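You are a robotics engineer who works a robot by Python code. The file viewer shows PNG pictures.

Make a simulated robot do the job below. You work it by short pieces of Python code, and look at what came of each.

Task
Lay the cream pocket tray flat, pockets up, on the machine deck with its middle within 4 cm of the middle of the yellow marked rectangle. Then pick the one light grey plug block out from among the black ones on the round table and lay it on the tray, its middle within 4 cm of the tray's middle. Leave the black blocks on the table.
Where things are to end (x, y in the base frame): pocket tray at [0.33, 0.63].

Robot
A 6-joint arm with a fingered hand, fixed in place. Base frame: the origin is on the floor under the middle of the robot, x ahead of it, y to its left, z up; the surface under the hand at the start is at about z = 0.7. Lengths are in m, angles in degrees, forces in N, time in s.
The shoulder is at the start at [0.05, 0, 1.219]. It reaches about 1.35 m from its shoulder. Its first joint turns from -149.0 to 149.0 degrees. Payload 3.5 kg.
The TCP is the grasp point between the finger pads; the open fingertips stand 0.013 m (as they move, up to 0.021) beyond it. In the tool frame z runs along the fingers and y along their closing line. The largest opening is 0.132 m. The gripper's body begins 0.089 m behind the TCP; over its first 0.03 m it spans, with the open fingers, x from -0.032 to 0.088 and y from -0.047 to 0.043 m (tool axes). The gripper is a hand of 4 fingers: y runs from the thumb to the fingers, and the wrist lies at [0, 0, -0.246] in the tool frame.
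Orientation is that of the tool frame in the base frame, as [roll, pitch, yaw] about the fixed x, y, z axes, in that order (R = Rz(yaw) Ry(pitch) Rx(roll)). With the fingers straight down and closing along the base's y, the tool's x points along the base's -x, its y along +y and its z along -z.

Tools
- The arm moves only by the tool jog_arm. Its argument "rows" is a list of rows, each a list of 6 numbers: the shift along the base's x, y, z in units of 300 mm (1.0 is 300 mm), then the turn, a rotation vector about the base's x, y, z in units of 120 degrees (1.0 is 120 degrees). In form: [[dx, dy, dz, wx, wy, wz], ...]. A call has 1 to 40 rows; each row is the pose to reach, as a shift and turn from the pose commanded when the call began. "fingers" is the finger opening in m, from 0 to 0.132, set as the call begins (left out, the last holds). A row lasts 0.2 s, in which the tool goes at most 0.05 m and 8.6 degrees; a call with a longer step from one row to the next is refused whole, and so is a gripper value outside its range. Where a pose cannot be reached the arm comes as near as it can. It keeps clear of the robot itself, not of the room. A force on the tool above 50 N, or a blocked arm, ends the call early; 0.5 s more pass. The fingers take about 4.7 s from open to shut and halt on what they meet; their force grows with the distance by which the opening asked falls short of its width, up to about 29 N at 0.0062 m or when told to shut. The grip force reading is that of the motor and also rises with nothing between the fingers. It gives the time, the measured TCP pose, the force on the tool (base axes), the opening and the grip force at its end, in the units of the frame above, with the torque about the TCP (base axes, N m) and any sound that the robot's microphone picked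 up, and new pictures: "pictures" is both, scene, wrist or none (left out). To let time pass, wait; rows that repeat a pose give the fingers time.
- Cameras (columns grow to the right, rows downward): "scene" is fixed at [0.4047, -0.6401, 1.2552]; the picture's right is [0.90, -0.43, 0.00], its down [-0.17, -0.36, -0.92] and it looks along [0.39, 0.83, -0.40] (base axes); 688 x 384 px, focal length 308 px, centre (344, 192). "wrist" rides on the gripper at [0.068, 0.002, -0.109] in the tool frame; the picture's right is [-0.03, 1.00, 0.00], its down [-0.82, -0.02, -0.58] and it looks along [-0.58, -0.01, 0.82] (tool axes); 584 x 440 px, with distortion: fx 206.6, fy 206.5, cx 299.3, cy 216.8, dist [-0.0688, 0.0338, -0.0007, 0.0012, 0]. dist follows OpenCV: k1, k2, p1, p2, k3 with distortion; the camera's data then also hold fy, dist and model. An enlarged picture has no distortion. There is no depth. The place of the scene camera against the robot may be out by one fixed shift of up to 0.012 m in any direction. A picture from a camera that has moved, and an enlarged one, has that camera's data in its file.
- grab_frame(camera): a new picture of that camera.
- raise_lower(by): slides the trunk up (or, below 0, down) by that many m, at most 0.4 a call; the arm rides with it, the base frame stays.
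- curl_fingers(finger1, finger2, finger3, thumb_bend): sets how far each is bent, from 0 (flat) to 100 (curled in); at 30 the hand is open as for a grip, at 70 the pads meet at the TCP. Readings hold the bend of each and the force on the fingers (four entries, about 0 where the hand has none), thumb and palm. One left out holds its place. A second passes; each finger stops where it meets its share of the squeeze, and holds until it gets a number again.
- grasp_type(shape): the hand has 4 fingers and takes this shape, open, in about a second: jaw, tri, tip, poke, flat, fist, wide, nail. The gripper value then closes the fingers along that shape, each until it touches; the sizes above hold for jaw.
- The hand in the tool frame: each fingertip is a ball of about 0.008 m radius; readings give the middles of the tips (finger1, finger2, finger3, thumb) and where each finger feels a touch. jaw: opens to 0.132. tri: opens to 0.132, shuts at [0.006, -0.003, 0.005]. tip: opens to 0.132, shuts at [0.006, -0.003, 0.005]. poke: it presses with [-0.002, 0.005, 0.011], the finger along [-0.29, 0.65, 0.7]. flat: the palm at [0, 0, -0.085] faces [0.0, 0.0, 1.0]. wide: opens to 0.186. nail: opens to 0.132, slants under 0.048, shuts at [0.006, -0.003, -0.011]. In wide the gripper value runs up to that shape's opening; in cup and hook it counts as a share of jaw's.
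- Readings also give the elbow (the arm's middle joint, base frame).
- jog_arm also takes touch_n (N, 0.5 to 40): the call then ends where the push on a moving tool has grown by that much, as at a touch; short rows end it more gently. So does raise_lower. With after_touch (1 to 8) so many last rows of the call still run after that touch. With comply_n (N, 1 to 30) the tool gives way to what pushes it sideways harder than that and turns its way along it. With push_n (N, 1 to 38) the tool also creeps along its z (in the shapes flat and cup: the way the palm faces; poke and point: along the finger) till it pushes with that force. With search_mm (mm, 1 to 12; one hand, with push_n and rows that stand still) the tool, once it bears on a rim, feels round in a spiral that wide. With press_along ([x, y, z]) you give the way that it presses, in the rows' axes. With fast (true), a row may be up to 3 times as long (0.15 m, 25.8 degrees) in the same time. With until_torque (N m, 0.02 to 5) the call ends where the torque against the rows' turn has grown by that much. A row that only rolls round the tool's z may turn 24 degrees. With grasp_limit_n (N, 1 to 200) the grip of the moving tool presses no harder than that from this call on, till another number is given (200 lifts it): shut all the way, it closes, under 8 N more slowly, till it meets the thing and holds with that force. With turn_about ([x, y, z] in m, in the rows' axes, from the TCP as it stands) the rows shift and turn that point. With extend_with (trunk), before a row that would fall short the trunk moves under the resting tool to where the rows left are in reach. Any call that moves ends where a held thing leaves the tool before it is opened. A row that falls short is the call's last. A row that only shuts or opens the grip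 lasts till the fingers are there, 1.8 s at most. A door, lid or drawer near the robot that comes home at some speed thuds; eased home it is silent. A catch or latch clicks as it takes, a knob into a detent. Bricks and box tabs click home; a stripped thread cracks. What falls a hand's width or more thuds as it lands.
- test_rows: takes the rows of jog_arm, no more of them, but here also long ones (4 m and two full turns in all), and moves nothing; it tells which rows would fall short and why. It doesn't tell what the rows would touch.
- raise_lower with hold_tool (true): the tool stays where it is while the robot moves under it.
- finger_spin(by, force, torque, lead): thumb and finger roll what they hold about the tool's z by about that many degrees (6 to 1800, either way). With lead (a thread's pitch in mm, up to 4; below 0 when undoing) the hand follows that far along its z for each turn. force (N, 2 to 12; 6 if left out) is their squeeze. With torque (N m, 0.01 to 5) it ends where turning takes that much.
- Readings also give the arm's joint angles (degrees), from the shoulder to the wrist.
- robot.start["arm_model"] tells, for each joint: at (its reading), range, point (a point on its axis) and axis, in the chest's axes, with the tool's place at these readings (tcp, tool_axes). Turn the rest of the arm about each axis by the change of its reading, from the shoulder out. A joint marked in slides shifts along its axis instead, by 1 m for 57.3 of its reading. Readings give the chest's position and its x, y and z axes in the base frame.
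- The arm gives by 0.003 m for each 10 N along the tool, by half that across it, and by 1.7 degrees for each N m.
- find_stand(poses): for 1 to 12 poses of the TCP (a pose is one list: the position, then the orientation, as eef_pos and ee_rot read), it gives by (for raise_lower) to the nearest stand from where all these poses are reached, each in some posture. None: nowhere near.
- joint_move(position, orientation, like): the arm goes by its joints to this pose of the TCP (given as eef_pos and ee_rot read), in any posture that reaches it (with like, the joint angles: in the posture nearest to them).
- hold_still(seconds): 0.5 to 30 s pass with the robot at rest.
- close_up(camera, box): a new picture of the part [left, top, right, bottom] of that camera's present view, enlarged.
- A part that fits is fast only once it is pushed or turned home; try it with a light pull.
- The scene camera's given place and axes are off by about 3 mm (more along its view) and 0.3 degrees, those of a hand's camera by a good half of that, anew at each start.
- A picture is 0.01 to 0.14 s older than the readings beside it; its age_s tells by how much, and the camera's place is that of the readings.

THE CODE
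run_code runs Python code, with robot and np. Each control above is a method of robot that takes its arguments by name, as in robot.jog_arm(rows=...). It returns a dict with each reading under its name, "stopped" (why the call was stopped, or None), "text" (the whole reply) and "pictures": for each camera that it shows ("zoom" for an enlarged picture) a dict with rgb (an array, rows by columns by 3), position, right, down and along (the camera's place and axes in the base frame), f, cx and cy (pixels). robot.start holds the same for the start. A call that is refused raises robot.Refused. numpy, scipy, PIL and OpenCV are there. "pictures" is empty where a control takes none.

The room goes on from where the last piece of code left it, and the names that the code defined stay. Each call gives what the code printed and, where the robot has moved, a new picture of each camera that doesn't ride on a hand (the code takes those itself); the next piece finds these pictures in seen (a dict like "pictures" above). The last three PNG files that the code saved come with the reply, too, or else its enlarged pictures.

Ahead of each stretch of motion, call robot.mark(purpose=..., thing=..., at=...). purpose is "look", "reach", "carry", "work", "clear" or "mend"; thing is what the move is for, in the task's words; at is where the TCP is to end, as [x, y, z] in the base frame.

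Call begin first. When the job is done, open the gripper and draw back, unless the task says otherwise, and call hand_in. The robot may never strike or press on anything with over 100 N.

Request:
begin()

```text
The code runs in /workdir/runs/start0.
clock: 0.0
eef_pos: [0.7845, 0.0896, 0.9731]
ee_rot: [-180.0, 0.0, -179.9]
contact_force: [0.3, 0.0, 0.1]
moment: [-0.03, 0.0, -0.01]
finger_gap: 0.132
grip_force: 0.1
shape: jaw
bend: [30.0, 30.0, 30.0, 30.0]
finger forces: [0.0, 0.1, 0.1, 0.0, 0.0, 0.1]
fingertips: [[0.0179, 0.0744, 0.0045], [-0.018, 0.074, 0.0051], [-0.0176, -0.0741, 0.0045], [0.018, -0.073, 0.0054]]
joint angles: [-7.0, 0.0, 7.5, 7.5, 0.0, -90.0, -83.0]
elbow: [0.6856, 0.0776, 1.2193]
trunk travel left (down, up): [-0.884, 0.086]
chest position: [-0.0, -0.0, 1.2196]
chest axes: [[1.0, 0.0, 0.0], [0.0, 1.0, 0.0], [0.0, 0.0, 1.0]]
at 0 s; pictures: scene
```

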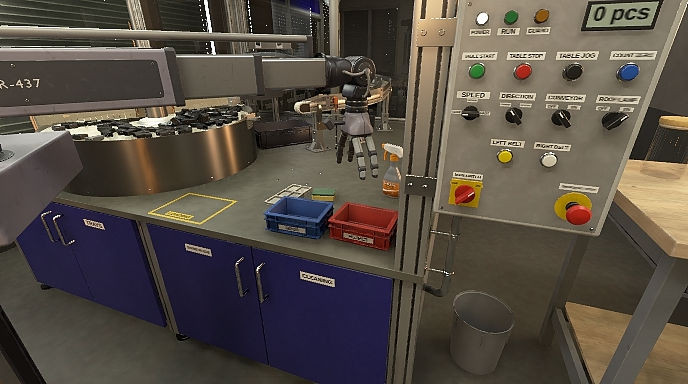

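```python
import json
from PIL import Image
print({k:(v if k!='pictures' else list(v.keys())) for k,v in robot.start.items()})
def save(p,name):
    Image.fromarray(np.asarray(p['rgb']).astype('uint8')).save(name)
r=robot.grab_frame(camera='wrist'); w0=r['pictures']['wrist']; save(w0,'w0.png')
print({k:v for k,v in w0.items() if k!='rgb'})
r=robot.close_up(camera='scene',box=[230,150,400,250]); z1=r['pictures']['zoom']; save(z1,'z1.png')
print({k:v for k,v in z1.items() if k!='rgb'}, z1['rgb'].shape)
r=robot.close_up(camera='scene',box=[20,80,280,230]); z2=r['pictures']['zoom']; save(z2,'z2.png')
```

```text
{'stopped': None, 'text': 'clock: 0.0\neef_pos: [0.7845, 0.0896, 0.9731]\nee_rot: [-180.0, 0.0, -179.9]\ncontact_force: [0.3, 0.0, 0.1]\nmoment: [-0.03, 0.0, -0.01]\nfinger_gap: 0.132\ngrip_force: 0.1\nshape: jaw\nbend: [30.0, 30.0, 30.0, 30.0]\nfinger forces: [0.0, 0.1, 0.1, 0.0, 0.0, 0.1]\nfingertips: [[0.0179, 0.0744, 0.0045], [-0.018, 0.074, 0.0051], [-0.0176, -0.0741, 0.0045], [0.018, -0.073, 0.0054]]\njoint angles: [-7.0, 0.0, 7.5, 7.5, 0.0, -90.0, -83.0]\nelbow: [0.6856, 0.0776, 1.2193]\ntrunk travel left (down, up): [-0.884, 0.086]\nchest position: [-0.0, -0.0, 1.2196]\nchest axes: [[1.0, 0.0, 0.0], [0.0, 1.0, 0.0], [0.0, 0.0, 1.0]]', 'clock': 0.0, 'eef_pos': [0.7845, 0.0896, 0.9731], 'ee_rot': [-180.0, 0.0, -179.9], 'contact_force': [0.3, 0.0, 0.1], 'moment': [-0.03, 0.0, -0.01], 'finger_gap': 0.132, 'grip_force': 0.1, 'shape': 'jaw', 'bend': [30.0, 30.0, 30.0, 30.0], 'finger forces': [0.0, 0.1, 0.1, 0.0, 0.0, 0.1], 'fingertips': [[0.0179, 0.0744, 0.0045], [-0.018, 0.074, 0.0051], [-0.0176, -0.0741, 0.0045], [0.018, -0.073, 0.0054]], 'joint angles': [-7.0, 0.0, 7.5, 7.5, 0.0, -90.0, -83.0], 'elbow': [0.6856, 0.0776, 1.2193], 'trunk travel left (down, up)':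 [-0.884, 0.086], 'chest position': [-0.0, -0.0, 1.2196], 'chest axes': [[1.0, 0.0, 0.0], [0.0, 1.0, 0.0], [0.0, 0.0, 1.0]], 'pictures': ['scene', 'wrist'], 'arm_model': {'at': [-6.97, 0.0, 7.46, 7.46, -0.01, -90.0, -83.03], 'range': [[-147.0, 147.0], [0.0, 0.0], [0.0, 18.0], [0.0, 18.0], [-164.0, 164.0], [-115.0, 115.0], [-172.0, 172.0]], 'point': [[0.05, 0.0, -0.11], [0.05, 0.0, 0.0], [0.5365, 0.0595, 0.0], [0.6856, 0.0777, 0.0], [0.6856, 0.0777, 0.0], [0.7848, 0.0898, 0.0], [0.7848, 0.0898, -0.065]], 'axis': [[0.0, 0.0, -1.0], [0.0, 0.0, 0.0], [0.9926, 0.1213, 0.0], [0.9926, 0.1213, 0.0], [0.9926, 0.1213, 0.0], [0.1213, -0.9926, 0.0001], [0.0, -0.0001, -1.0]], 'slides': [False, False, True, True, False, False, False], 'tcp': [0.7848, 0.0898, -0.2463], 'tool_axes': [[-1.0, 0.0, 0.0], [0.0, 1.0, -0.0001], [0.0, -0.0001, -1.0]]}}
{'position': array([0.7172, 0.0913, 1.0833]), 'right': array([2.670e-02, 9.997e-01, 4.000e-04]), 'down': array([ 0.8155, -0.022 ,  0.5784]), 'along': array([ 0.5782, -0.0151, -0.8157]), 'f': 206.6, 'cx': 299.3, 'cy': 216.8, 'fy': 206.5, 'dist': array([-0.0688,  0.0338, -0.0007,  0.0012,  0.    ]), 'model': 'radial', 'age_s': 0.032}
{'position': array([ 0.4047, -0.6401,  1.2552]), 'right': array([ 0.9044, -0.4267,  0.    ]), 'down': array([-0.1712, -0.3628, -0.916 ]), 'along': array([ 0.3909,  0.8284, -0.4011]), 'f': 1181.3, 'cx': 455.4, 'cy': 161.3, 'age_s': 0.03} (384, 688, 3)
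at 0 s; pictures: w0.png, z1.png, z2.png
```

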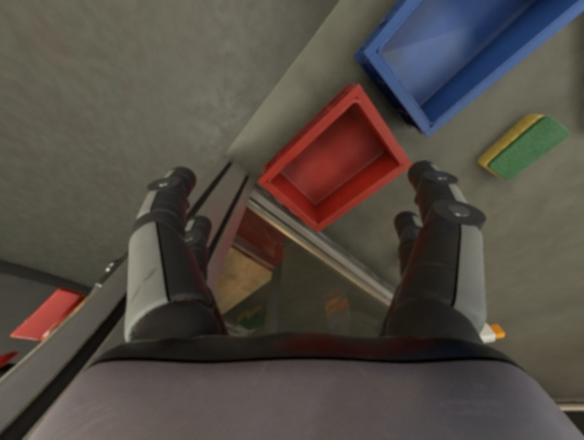

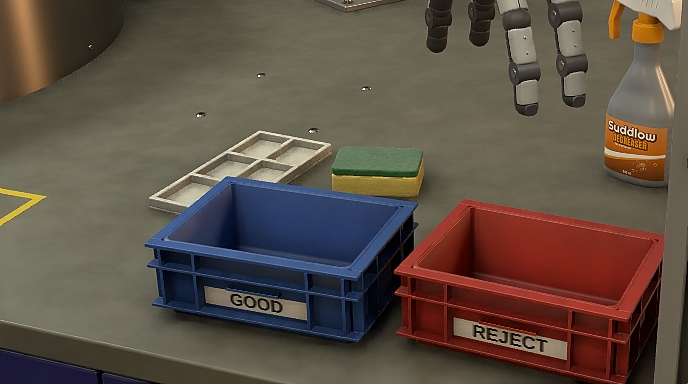

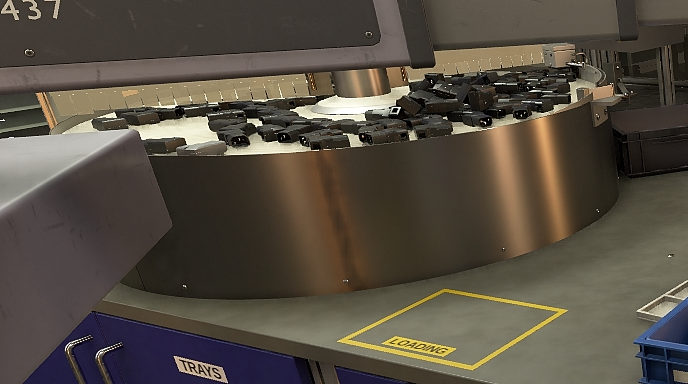

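```python
def zoom(box,name,cam='scene'):
    r=robot.close_up(camera=cam,box=box); p=r['pictures']['zoom']; 
    im=Image.fromarray(np.asarray(p['rgb']).astype('uint8')); im=im.resize((im.width*2,im.height*2),Image.LANCZOS); im.save(name); return p
z3=zoom([255,170,345,220],'z3.png')
z4=zoom([50,105,160,165],'z4.png')
z5=zoom([140,180,250,240],'z5.png')
for z in (z3,z4,z5): print(z['f'],z['cx'],z['cy'],z['rgb'].shape)
```

```text
2351.6 680.4 169.1 (384, 688, 3)
1924.0 1838.8 548.5 (384, 688, 3)
1924.0 1275.9 79.4 (384, 688, 3)
at 0 s; pictures: z3.png, z4.png, z5.png
```

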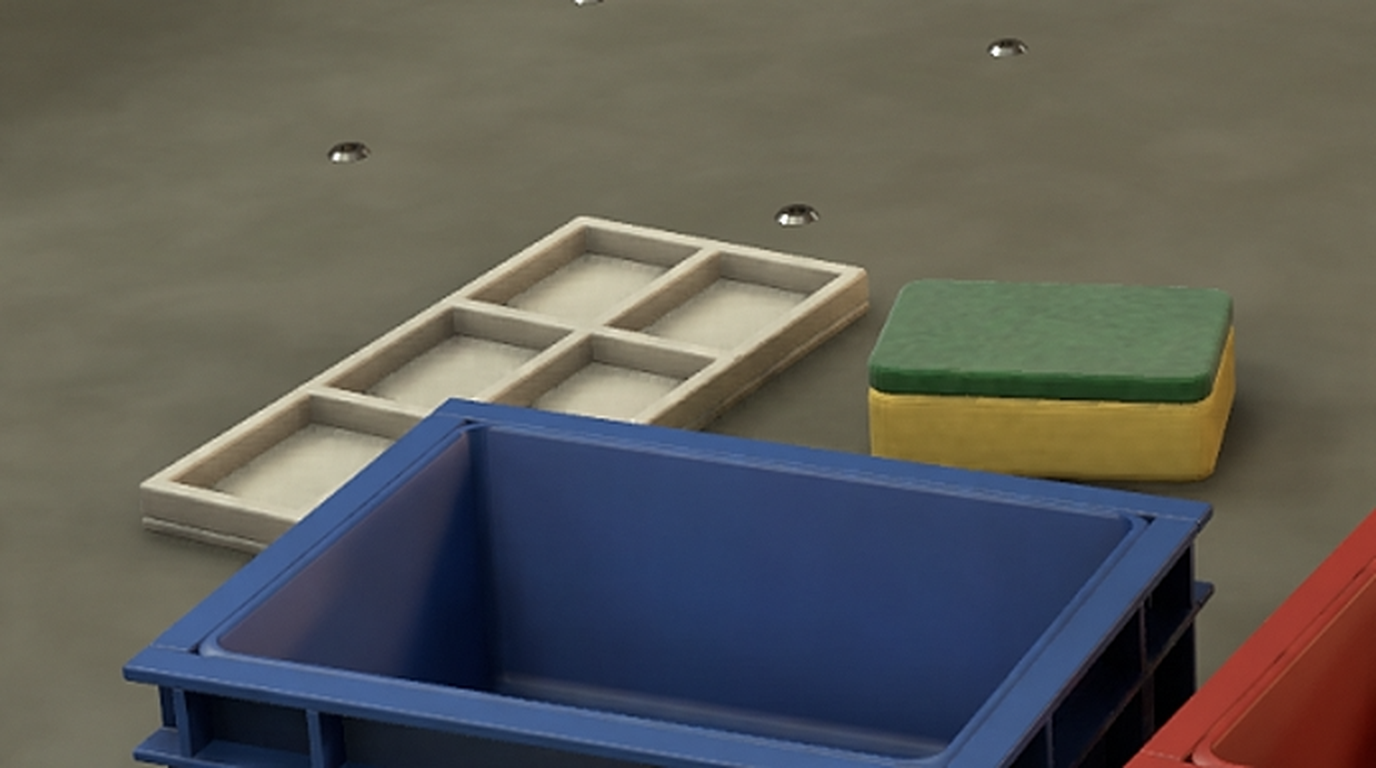

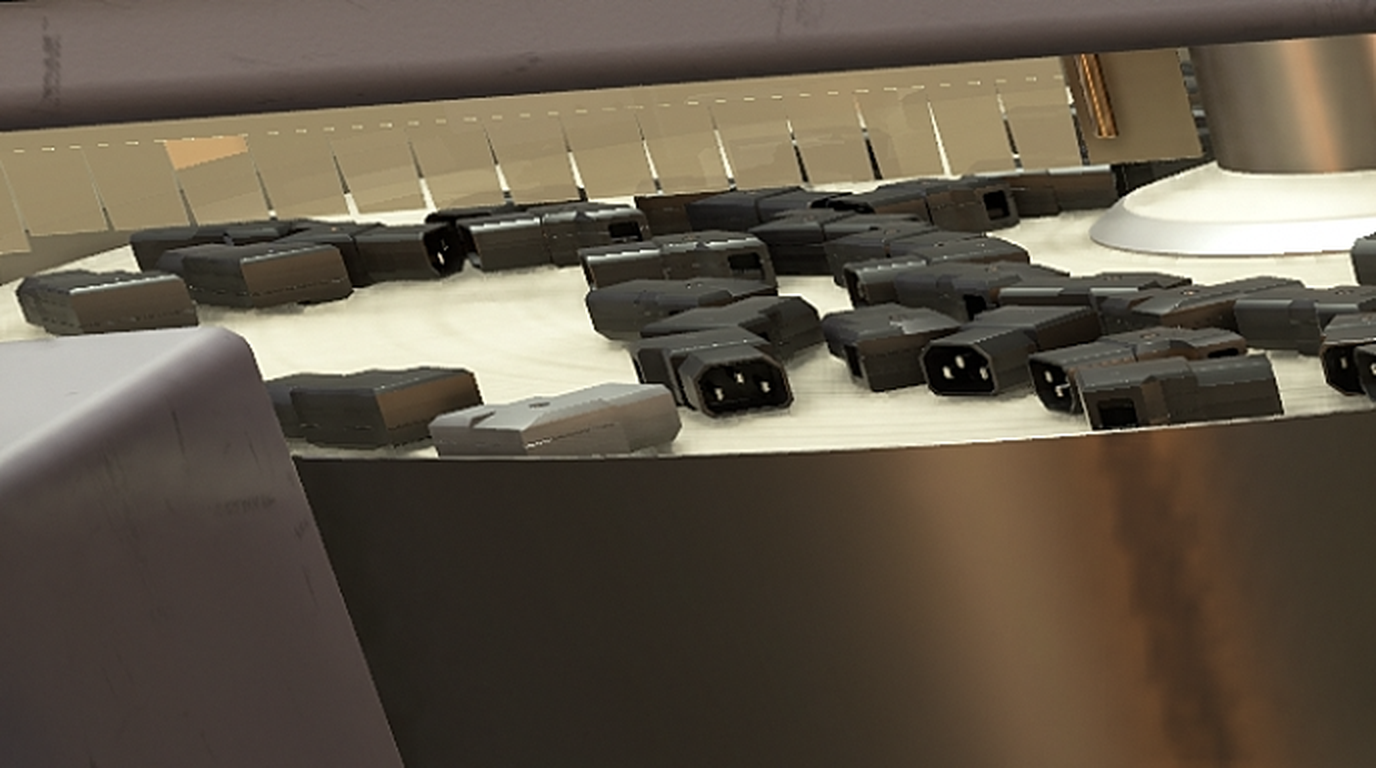

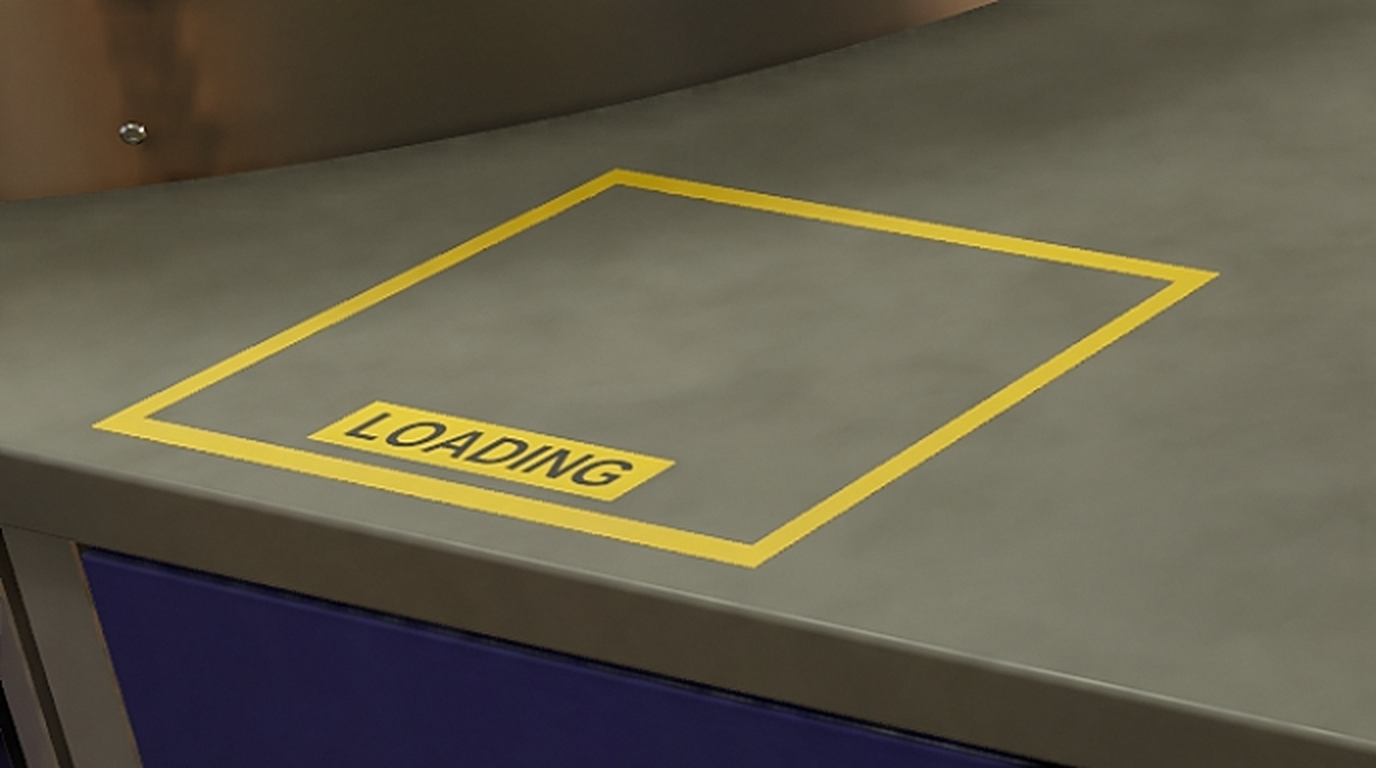

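```python
import cv2
from scipy.spatial.transform import Rotation as Rot
np.set_printoptions(precision=4,suppress=True)
def ray(p,u,v,s=1):
    u=(u+0.5)/s-0.5 if s!=1 else u; v=(v+0.5)/s-0.5 if s!=1 else v
    if 'dist' in p and p['dist'] is not None:
        K=np.array([[p['f'],0,p['cx']],[0,p.get('fy',p['f']),p['cy']],[0,0,1]])
        x,y=cv2.undistortPointsIter(np.array([[[u,v]]],float),K,np.array(p['dist'],float),None,None,(cv2.TERM_CRITERIA_COUNT|cv2.TERM_CRITERIA_EPS,100,1e-9))[0,0]
    else:
        x=(u-p['cx'])/p['f']; y=(v-p['cy'])/p.get('fy',p['f'])
    d=np.array(p['along'])+x*np.array(p['right'])+y*np.array(p['down'])
    return np.array(p['position'],float),d/np.linalg.norm(d)
def onz(p,u,v,z,s=1):
    o,d=ray(p,u,v,s); return o+d*(z-o[2])/d[2]
def tri(*rays):
    A=np.zeros((3,3));b=np.zeros(3)
    for o,d in rays:
        M=np.eye(3)-np.outer(d,d);A+=M;b+=M@o
    X=np.linalg.solve(A,b)
    return X,[round(float(np.linalg.norm(np.cross(X-o,d))),4) for o,d in rays]
def proj(p,X,s=1):
    X=np.atleast_2d(X)-np.array(p['position']); c=np.stack([X@np.array(p[k]) for k in('right','down','along')],1)
    K=np.array([[p['f'],0,p['cx']],[0,p.get('fy',p['f']),p['cy']],[0,0,1]])
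    uv=cv2.projectPoints(c,np.zeros(3),np.zeros(3),K,np.array(p['dist'],float) if 'dist' in p else None)[0][:,0]
    return (uv+0.5)*s-0.5
for z in (0.68,0.70,0.72):
    R=np.array([onz(z5,u,v,z,2) for u,v in [(92,427),(616,168),(1220,273),(754,568)]])
    print(z,R,R.mean(0),[np.linalg.norm(R[i]-R[(i+1)%4]) for i in range(4)])
T=np.array([onz(z3,u,v,0.715,2) for u,v in [(141,486),(581,216),(866,268)]]);print(T,np.linalg.norm(T[0]-T[1]),np.linalg.norm(T[2]-T[1]),(T[0]+T[2])/2)
wz=zoom([420,60,584,200],'wz.png','wrist')
wz2=zoom([240,20,460,240],'wz2.png','wrist')
print(wz['rgb'].shape)
```

```text
0.68 [[0.1581 0.6914 0.68  ]
 [0.3126 0.8469 0.68  ]
 [0.5024 0.6568 0.68  ]
 [0.3471 0.5016 0.68  ]] [0.33   0.6742 0.68  ] [np.float64(0.21919874618837373), np.float64(0.2686261402193075), np.float64(0.21956895473214175), np.float64(0.26776046480884186)]
0.7 [[0.1667 0.6451 0.7   ]
 [0.3158 0.7952 0.7   ]
 [0.499  0.6118 0.7   ]
 [0.3491 0.4619 0.7   ]] [0.3326 0.6285 0.7   ] [np.float64(0.2115770929829367), np.float64(0.2592858710878989), np.float64(0.21193442918512712), np.float64(0.2584502956569347)]
0.72 [[0.1753 0.5988 0.72  ]
 [0.319  0.7435 0.72  ]
 [0.4956 0.5667 0.72  ]
 [0.3511 0.4222 0.72  ]] [0.3352 0.5828 0.72  ] [np.float64(0.20395543977749925), np.float64(0.24994560195649043), np.float64(0.2042999036381125), np.float64(0.24914012650502815)]
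[[0.5943 0.526  0.715 ]
 [0.756  0.6612 0.715 ]
 [0.8206 0.5855 0.715 ]] 0.21077619443474305 0.09950804054648368 [0.7075 0.5558 0.715 ]
(443, 584, 3)
at 0 s; pictures: wz.png, wz2.png
```

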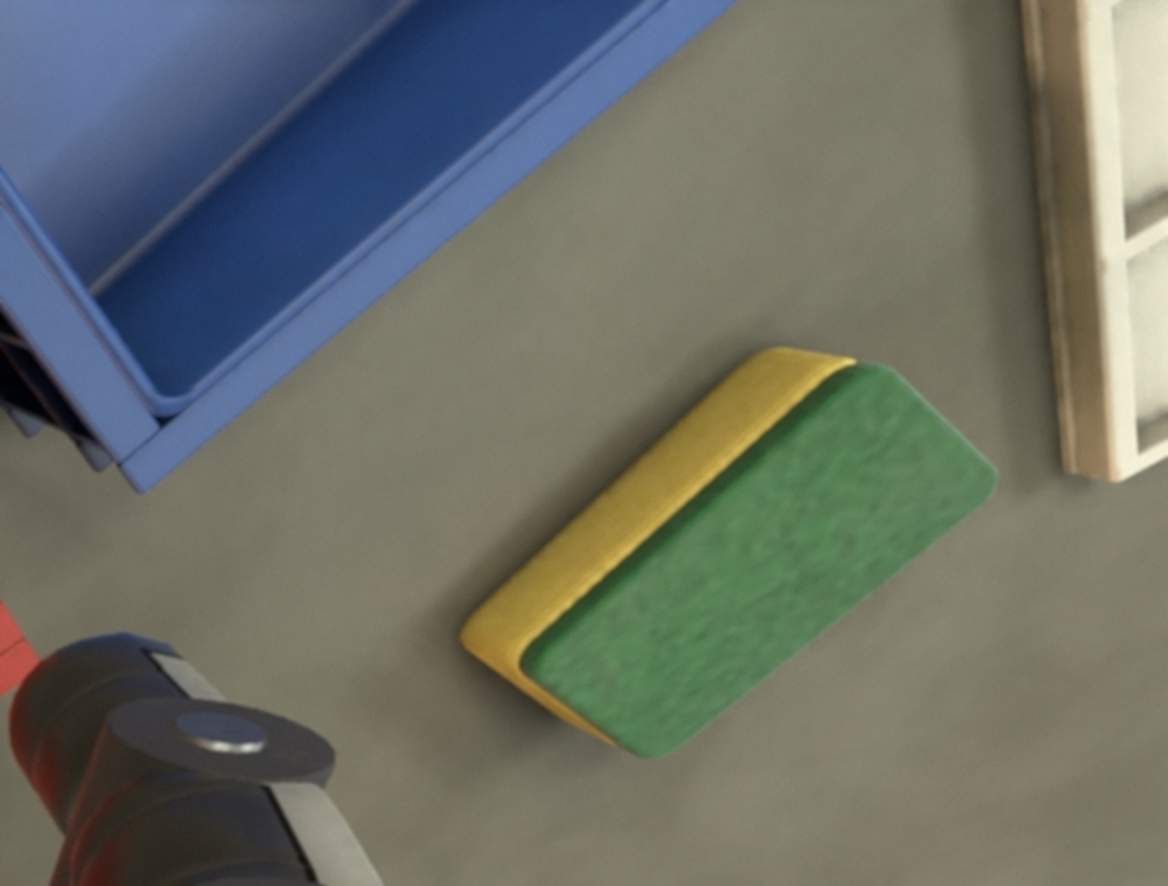

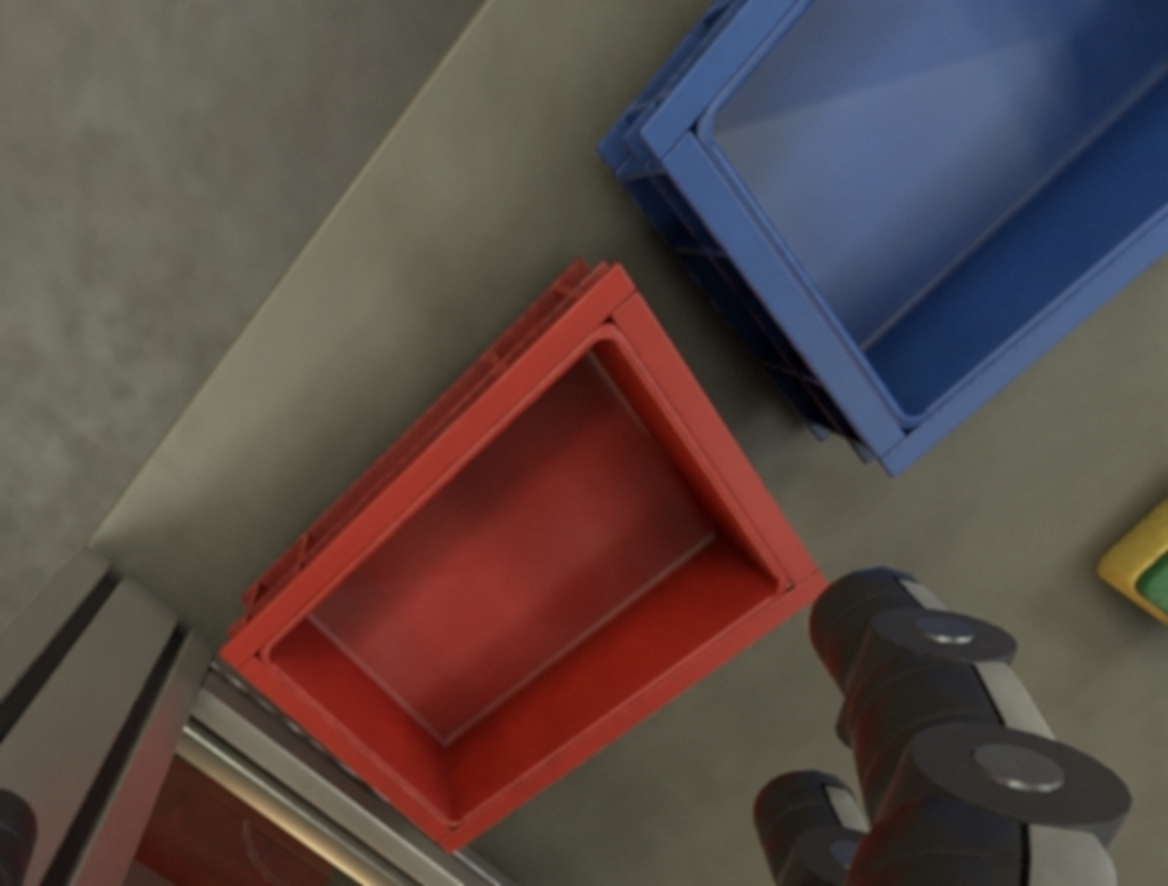

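```python
print('tray top corner',tri(ray(z3,866,268,2),ray(wz,1118,480,2)))
print('tray bottom corner',tri(ray(z3,868,309,2),ray(wz,1064,470,2)))
print('blue back right',tri(ray(z3,1213,505,2),ray(wz,141,493,2)))
print('blue front right',tri(ray(z1,358,277,1),ray(wz2,642,130,2)))
print('red fl',tri(ray(z1,394,270,1),ray(wz2,618,263,2)))
for n,(u,v) in dict(bl=(449,399),br=(1213,505),fl=(124,668)).items(): print(n,onz(z3,u,v,0.775,2))
print('sponge',[onz(z3,u,v,0.732,2) for u,v in [(868,365),(905,280),(1235,290),(1212,378)]])
a=zoom([0,0,344,192],'a.png'); b=zoom([230,0,500,150],'b.png')
save(robot.start['pictures']['scene'],'s0.png'); Image.open('s0.png').resize((1376,768),Image.LANCZOS).save('s0.png')
```

```text
tray top corner (array([0.8182, 0.5812, 0.7175]), [0.001, 0.001])
tray bottom corner (array([0.8187, 0.5821, 0.7038]), [0.0009, 0.0009])
blue back right (array([0.7986, 0.277 , 0.7757]), [0.0003, 0.0003])
blue front right (array([0.6971, 0.1689, 0.7758]), [0.0003, 0.0003])
red fl (array([0.7292, 0.1668, 0.7758]), [0.0005, 0.0005])
bl [0.6528 0.4143 0.775 ]
br [0.7994 0.2783 0.775 ]
fl [0.5502 0.3046 0.775 ]
sponge [array([0.7848, 0.4819, 0.732 ]), array([0.8146, 0.5338, 0.732 ]), array([0.8969, 0.487 , 0.732 ]), array([0.8665, 0.4337, 0.732 ])]
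at 0 s; pictures: a.png, b.png, s0.png
```

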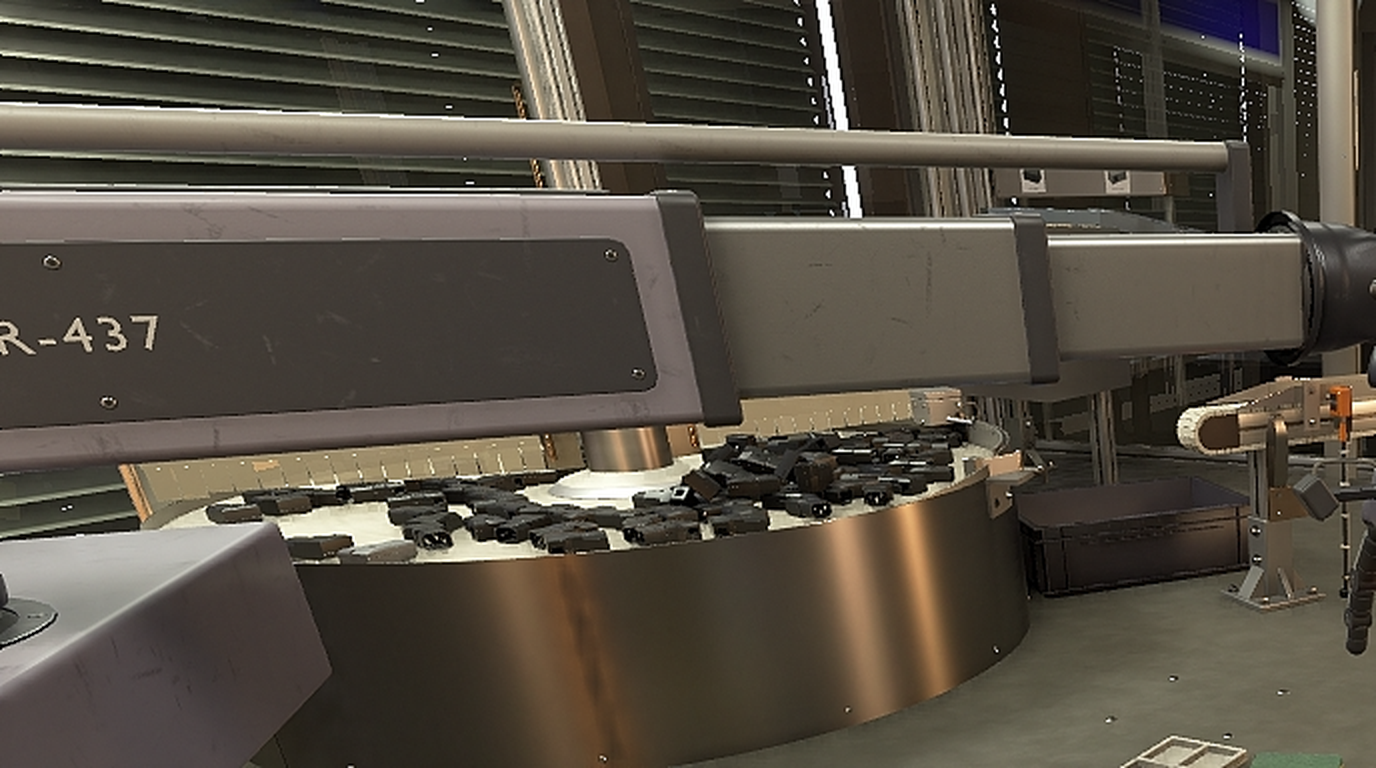

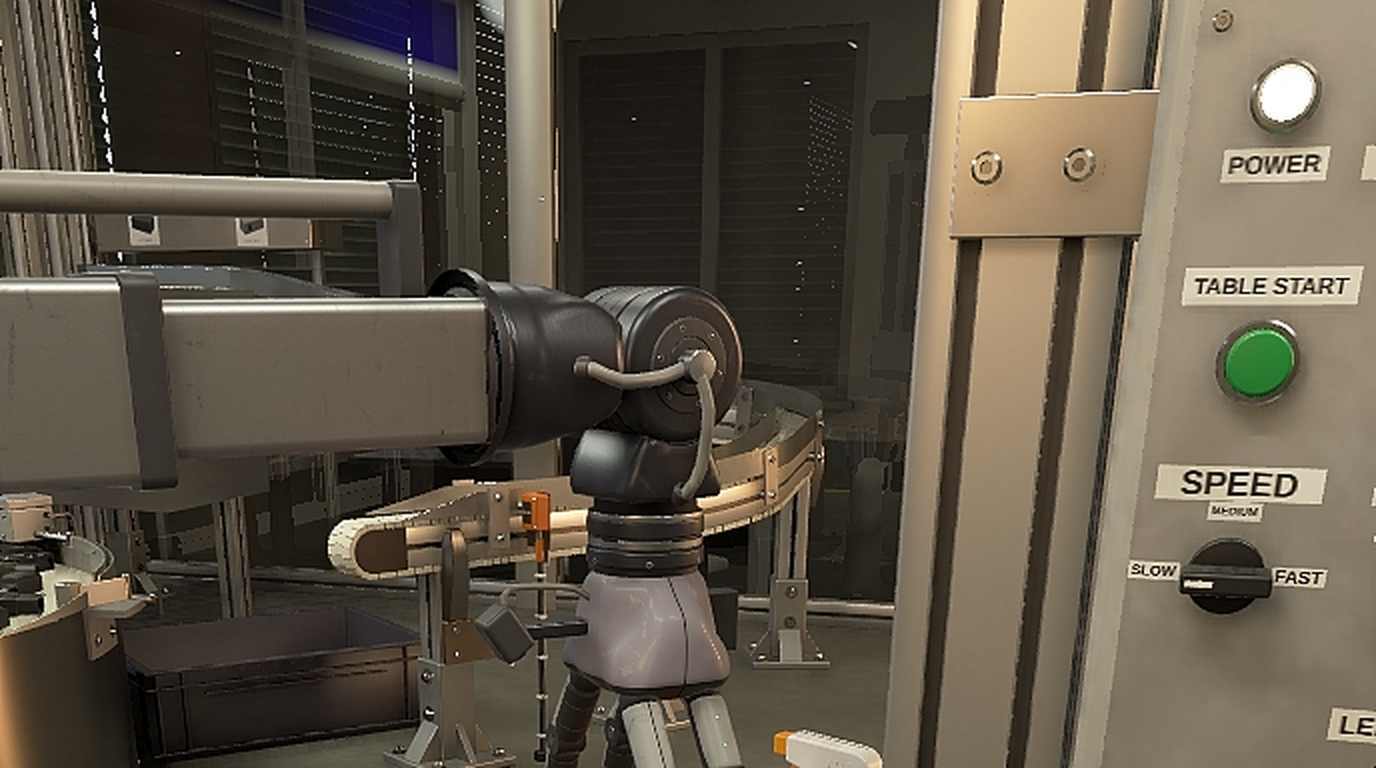

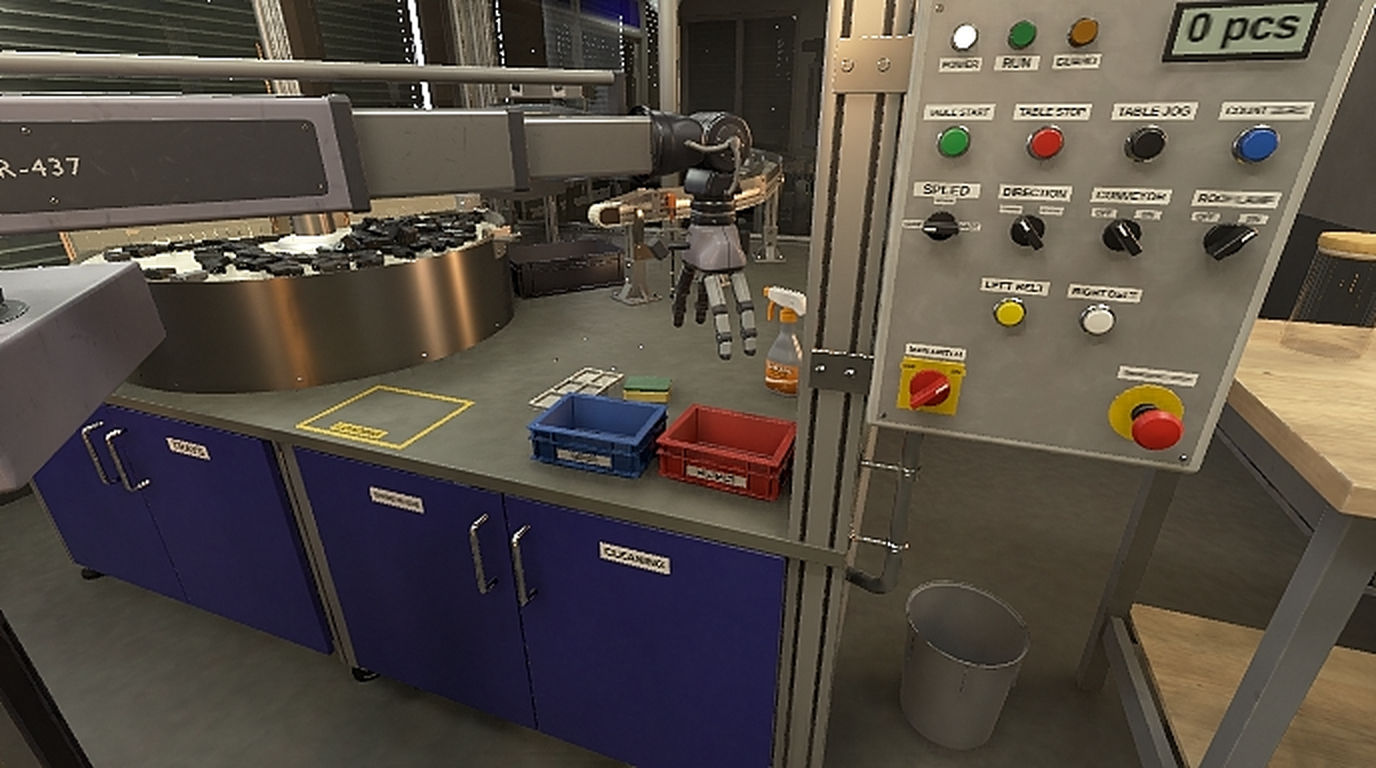

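```python
from scipy.optimize import least_squares
B=np.array([onz(z2,u,v,0.701) for u,v in [(150,292),(200,297),(260,298),(340,293),(420,281),(500,263),(560,243),(600,222),(615,205)]])
f=least_squares(lambda q:np.hypot(B[:,0]-q[0],B[:,1]-q[1])-q[2],[0.2,1.3,0.45]);print(f.x,f.fun)
cx_,cy_,rr=f.x
for u,v in [(300,562),(450,562),(600,551),(750,532),(900,506),(980,480)]:
    o,d=ray(a,u,v,2); oc=o[:2]-f.x[:2]; A=d[:2]@d[:2];Bq=2*oc@d[:2];C=oc@oc-rr**2
    t=(-Bq-np.sqrt(Bq*Bq-4*A*C))/(2*A);print(o+t*d)
for z in (0.90,0.92,0.94,0.96): print(z,onz(z4,555,405,z,2),onz(z4,432,415,z,2),onz(z4,670,388,z,2))
cur=dict(p=np.array(robot.start['eef_pos']),R=Rot.from_euler('xyz',robot.start['ee_rot'],degrees=True))
def Rdown(yaw): return Rot.from_euler('xyz',[180,0,180+yaw],degrees=True)
def row(p,R): return list((np.array(p)-cur['p'])/0.3)+list((R*cur['R'].inv()).as_rotvec(degrees=True)/120)
print(robot.test_rows(rows=[row([0.70,0.3,0.95],Rdown(20)),row([0.706,0.552,0.87],Rdown(40)),row([0.706,0.552,0.72],Rdown(40)),row([0.33,0.63,0.72],Rdown(135)),row([0.05,0.95,1.05],Rdown(90))])['text'])
print(robot.find_stand(poses=[[0.706,0.552,0.72,180,0,220]])['text'])
```

```text
[0.2199 1.3421 0.5   ] [ 0.0045 -0.0018 -0.0031 -0.0014 -0.0022  0.0014  0.0044  0.0034 -0.0053]
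[-0.0561  0.9253  0.9485]
[0.0804 0.8621 0.9483]
[0.2138 0.8422 0.95  ]
[0.3553 0.8608 0.9524]
[0.5186 0.9412 0.9515]
[0.63   1.0561 0.9545]
0.9 [-0.0649  1.2242  0.9   ] [-0.1039  1.2245  0.9   ] [-0.0305  1.2397  0.9   ]
0.92 [-0.0384  1.1192  0.92  ] [-0.0752  1.1195  0.92  ] [-0.006   1.1338  0.92  ]
0.94 [-0.012   1.0143  0.94  ] [-0.0466  1.0145  0.94  ] [0.0185 1.028  0.94  ]
0.96 [0.0145 0.9093 0.96  ] [-0.018   0.9095  0.96  ] [0.043  0.9221 0.96  ]
would fall short: row 1, 2, 3, 4, 5 (row 1: the arm can't take that pose from this posture; short by 0.205 m and 18.0 degrees; no clear posture reaches the last pose from here; with extend_with the robot looks for a place from which the rows are in reach)
fingertips at the last pose, as now bent (base frame): [[-0.024, 0.932, 1.045], [-0.024, 0.968, 1.045], [0.124, 0.968, 1.045], [0.124, 0.932, 1.045]]
by: None
at 0 s; pictures: scene
```

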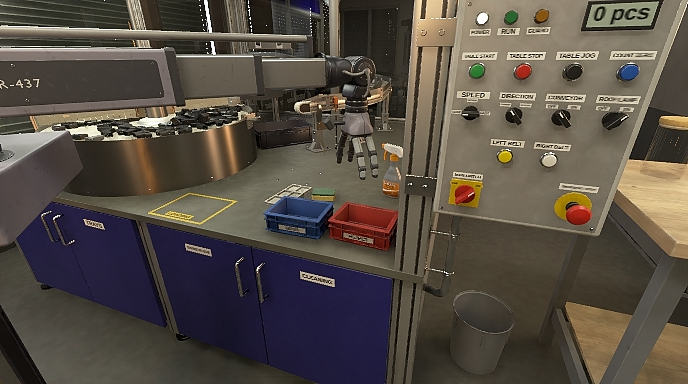

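```python
z0=cur['p'][2]
for nm,rows in dict(level=[row([0.70,0.3,z0],Rdown(20)),row([0.706,0.552,z0],Rdown(40))],
    down1=[row([0.7845,0.0896,z0-0.01],Rdown(0))],down3=[row([0.7845,0.0896,z0-0.03],Rdown(0))],down10=[row([0.7845,0.0896,z0-0.1],Rdown(0))],up=[row([0.7845,0.0896,z0+0.05],Rdown(0))],
    lv2=[row([0.706,0.552,z0],Rdown(40)),row([0.33,0.63,z0],Rdown(135))],lv3=[row([0.706,0.552,z0],Rdown(40)),row([0.33,0.63,z0],Rdown(-45))]).items():
    print(nm,robot.test_rows(rows=rows)['text'])
for P in ([0.706,0.552,z0,-180,0,-140],[0.706,0.552,z0-0.25,-180,0,-140],[0.706,0.552,z0-0.1,-180,0,-140],[0.706,0.552,z0-0.26,-180,0,-140],[0.706,0.552,z0-0.255,-180,0,-140]):
    print(P,robot.find_stand(poses=[P])['text'])
```

```text
level every row is in reach
fingertips at the last pose, as now bent (base frame): [[0.645, 0.597, 0.968], [0.673, 0.621, 0.968], [0.768, 0.507, 0.968], [0.74, 0.484, 0.968]]
down1 would fall short: row 1 (row 1: the arm can't take that pose from this posture; short by 0.01 m and 0.0 degrees; no clear posture reaches the last pose from here; with extend_with the robot looks for a place from which the rows are in reach)
fingertips at the last pose, as now bent (base frame): [[0.767, 0.164, 0.958], [0.803, 0.164, 0.958], [0.803, 0.016, 0.958], [0.767, 0.016, 0.958]]
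down3 would fall short: row 1 (row 1: the arm can't take that pose from this posture; short by 0.03 m and 0.0 degrees; no clear posture reaches the last pose from here; with extend_with the robot looks for a place from which the rows are in reach)
fingertips at the last pose, as now bent (base frame): [[0.767, 0.164, 0.938], [0.803, 0.164, 0.938], [0.803, 0.016, 0.938], [0.767, 0.016, 0.938]]
down10 would fall short: row 1 (row 1: the arm can't take that pose from this posture; short by 0.099 m and 0.0 degrees; the last pose is in reach with the trunk moved by -0.1 m; with extend_with the robot looks for a place from which the rows are in reach)
fingertips at the last pose, as now bent (base frame): [[0.767, 0.164, 0.868], [0.803, 0.164, 0.868], [0.803, 0.016, 0.868], [0.767, 0.016, 0.868]]
up would fall short: row 1 (row 1: the arm can't take that pose from this posture; short by 0.051 m and 0.0 degrees; the last pose is in reach with the trunk moved by 0.05 m; with extend_with the robot looks for a place from which the rows are in reach)
fingertips at the last pose, as now bent (base frame): [[0.767, 0.164, 1.018], [0.803, 0.164, 1.018], [0.803, 0.016, 1.018], [0.767, 0.016, 1.018]]
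lv2 every row is in reach
fingertips at the last pose, as now bent (base frame): [[0.291, 0.565, 0.968], [0.265, 0.591, 0.968], [0.37, 0.695, 0.968], [0.395, 0.67, 0.968]]
lv3 every row is in reach
fingertips at the last pose, as now bent (base frame): [[0.37, 0.695, 0.968], [0.395, 0.67, 0.968], [0.291, 0.565, 0.968], [0.265, 0.591, 0.968]]
[0.706, 0.552, np.float64(0.9731), -180, 0, -140] by: 0.0
[0.706, 0.552, np.float64(0.7231), -180, 0, -140] by: None
[0.706, 0.552, np.float64(0.8731), -180, 0, -140] by: -0.1
[0.706, 0.552, np.float64(0.7131), -180, 0, -140] by: None
[0.706, 0.552, np.float64(0.7181), -180, 0, -140] by: None
at 0 s; pictures: scene
```

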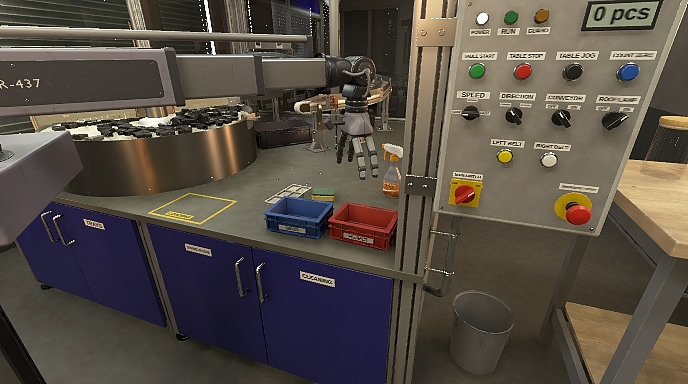

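```python
print([robot.find_stand(poses=[[0.706,0.552,z0-d,-180,0,-140]])['text'] for d in (0.2,0.3)])
last=robot.start
cmd=dict(xy=np.array(robot.start['eef_pos'][:2]),yaw=0.1)
def show(r):
    global last; last=r
    print({k:r.get(k) for k in ('stopped','clock','eef_pos','ee_rot','contact_force','finger_gap','grip_force','finger forces','joint angles','trunk travel left (down, up)')})
def level_rows(xy,yaw,v=0.042,w=7.5,nmin=2):
    d=np.array(xy)-cmd['xy']; dy=yaw-cmd['yaw']
    n=max(nmin,int(np.ceil(1.5*max(np.linalg.norm(d)/v,abs(dy)/w))))
    t=np.arange(1,n+1)/n; s=3*t*t-2*t**3
    return [[float(k*d[0]/0.3),float(k*d[1]/0.3),0,0,0,float(k*dy/120)] for k in s]
def level(xy,yaw,v=0.042,w=7.5,nmin=2,**kw):
    r=robot.jog_arm(rows=level_rows(xy,yaw,v,w,nmin),**kw); cmd['xy']=np.array(xy,float); cmd['yaw']=yaw; show(r); return r
robot.mark(purpose='reach',thing='cream pocket tray',at=[0.706,0.551,0.717])
r=level([0.706,0.551],40,pictures='wrist')
w1=robot.grab_frame(camera='wrist')['pictures']['wrist']; save(w1,'w1.png')
wz=zoom([200,10,400,160],'wz.png','wrist')
```

```text
['by: -0.2', 'by: -0.3']
{'stopped': None, 'clock': 2.5, 'eef_pos': [0.7415, 0.3504, 0.9727], 'ee_rot': [-179.9, -0.1, -157.6], 'contact_force': [-0.7, 1.2, -0.5], 'finger_gap': 0.132, 'grip_force': 0.0, 'finger forces': [0.0, 0.0, 0.0, 0.0, 0.0, 0.0], 'joint angles': [-26.9, 0.0, 8.5, 8.5, 0.0, -90.2, -85.5], 'trunk travel left (down, up)': [-0.884, 0.086]}
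at 2 s; pictures: scene, w1.png, wz.png
```

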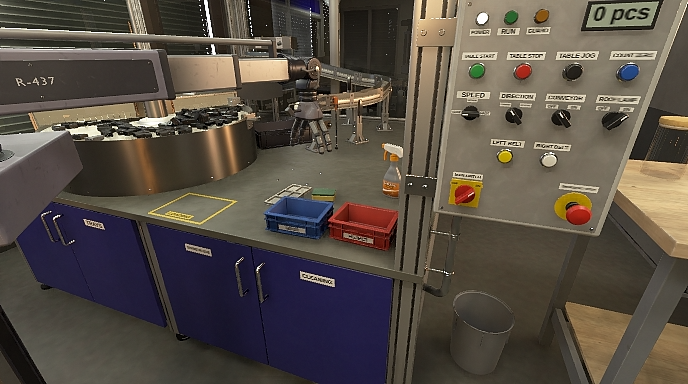

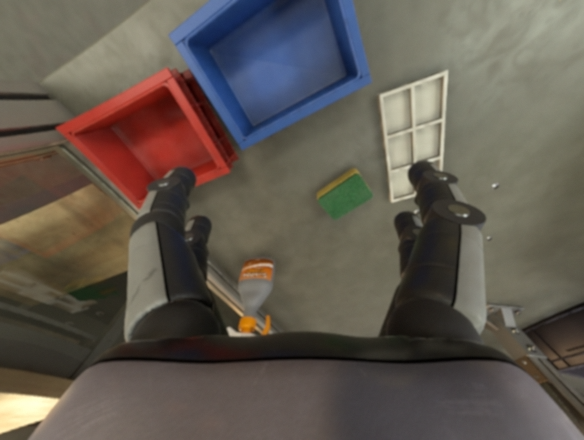

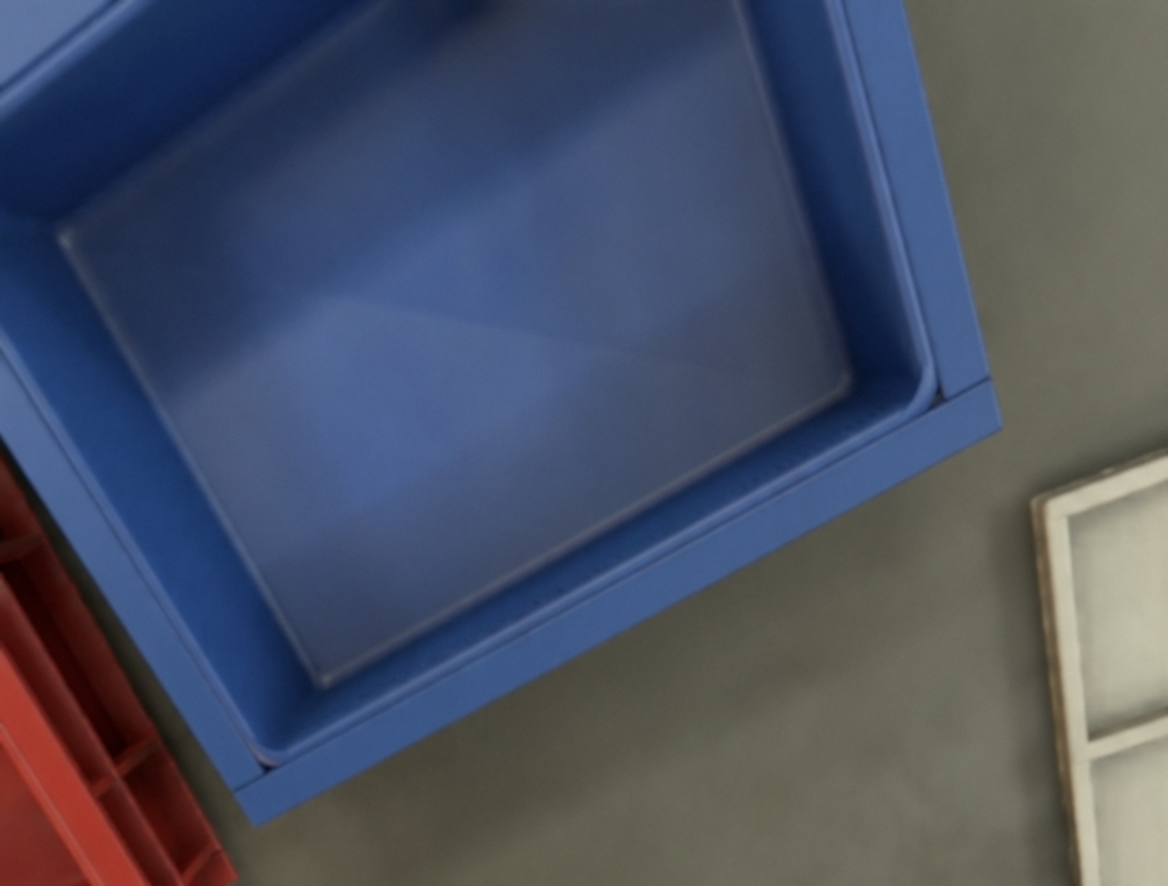

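```python
print(r['text']); g=robot.grab_frame(camera='wrist'); print(g['text'])
```

```text
clock: 2.5
eef_pos: [0.7415, 0.3504, 0.9727]
ee_rot: [-179.9, -0.1, -157.6]
contact_force: [-0.7, 1.2, -0.5]
moment: [0.03, 0.01, -0.03]
finger_gap: 0.132
grip_force: 0.0
shape: jaw
bend: [30.0, 30.0, 30.0, 30.0]
finger forces: [0.0, 0.0, 0.0, 0.0, 0.0, 0.0]
fingertips: [[0.0179, 0.0744, 0.0045], [-0.018, 0.074, 0.0051], [-0.0176, -0.0741, 0.0045], [0.018, -0.073, 0.0054]]
joint angles: [-26.9, 0.0, 8.5, 8.5, 0.0, -90.2, -85.5]
elbow: [0.6514, 0.3081, 1.2168]
out of reach, approached as far as the arm can: row 10 (row 10: the arm can't take that pose from this posture; short by 0.031 m and 3.0 degrees)
joints allow a turn about the tool's z of: [250.0, -80.0]
trunk travel left (down, up): [-0.884, 0.086]
chest position: [-0.0, 0.0001, 1.2196]
chest axes: [[1.0, 0.0001, 0.0], [-0.0001, 1.0, -0.0001], [0.0, 0.0001, 1.0]]
taken
at 2 s; pictures: none, as the robot has not moved
```

```python
t=robot.test_rows(rows=[[0]*6]);print(t)
def sync():
    cmd['xy']=np.array(last['eef_pos'][:2]); cmd['yaw']=(last['ee_rot'][2]+180+150)%360-150
sync();print(cmd)
rows=level_rows([0.706,0.551],40)
print(len(rows),robot.test_rows(rows=rows)['text'])
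for dz in (-0.002,-0.001,-0.0005,0.0005,0.001,0.002):
    rr_=[x[:2]+[dz/0.3]+x[3:] for x in rows]; print(dz,robot.test_rows(rows=rr_)['text'].split('\n')[0])
wz=zoom([360,55,480,215],'wz.png','wrist')
```

```text
{'stopped': None, 'text': 'every row is in reach\nfingertips at the last pose, as now bent (base frame): [[0.696, 0.412, 0.971], [0.729, 0.426, 0.971], [0.786, 0.289, 0.971], [0.752, 0.276, 0.971]]', 'every row is in reach': '', 'fingertips at the last pose, as now bent (base frame)': [[0.696, 0.412, 0.971], [0.729, 0.426, 0.971], [0.786, 0.289, 0.971], [0.752, 0.276, 0.971]], 'pictures': {}}
{'xy': array([0.7415, 0.3504]), 'yaw': 22.400000000000006}
8 every row is in reach
fingertips at the last pose, as now bent (base frame): [[0.644, 0.596, 0.971], [0.671, 0.62, 0.971], [0.767, 0.506, 0.971], [0.739, 0.483, 0.971]]
-0.002 every row is in reach
-0.001 every row is in reach
-0.0005 every row is in reach
0.0005 would fall short: row 4, 8 (row 4: the arm can't take that pose from this posture; short by 0.013 m and 1.0 degrees; no clear posture reaches the last pose from here; with extend_with the robot looks for a place from which the rows are in reach)
0.001 would fall short: row 2, 3, 4, 7, 8 (row 2: the arm can't take that pose from this posture; short by 0.012 m and 1.0 degrees; no clear posture reaches the last pose from here; with extend_with the robot looks for a place from which the rows are in reach)
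0.002 would fall short: row 1, 2, 3, 4, 5, 6, 7, 8 (row 1: the arm can't take that pose from this posture; short by 0.006 m and 0.0 degrees; no clear posture reaches the last pose from here; with extend_with the robot looks for a place from which the rows are in reach)
at 2 s; pictures: scene, wz.png
```

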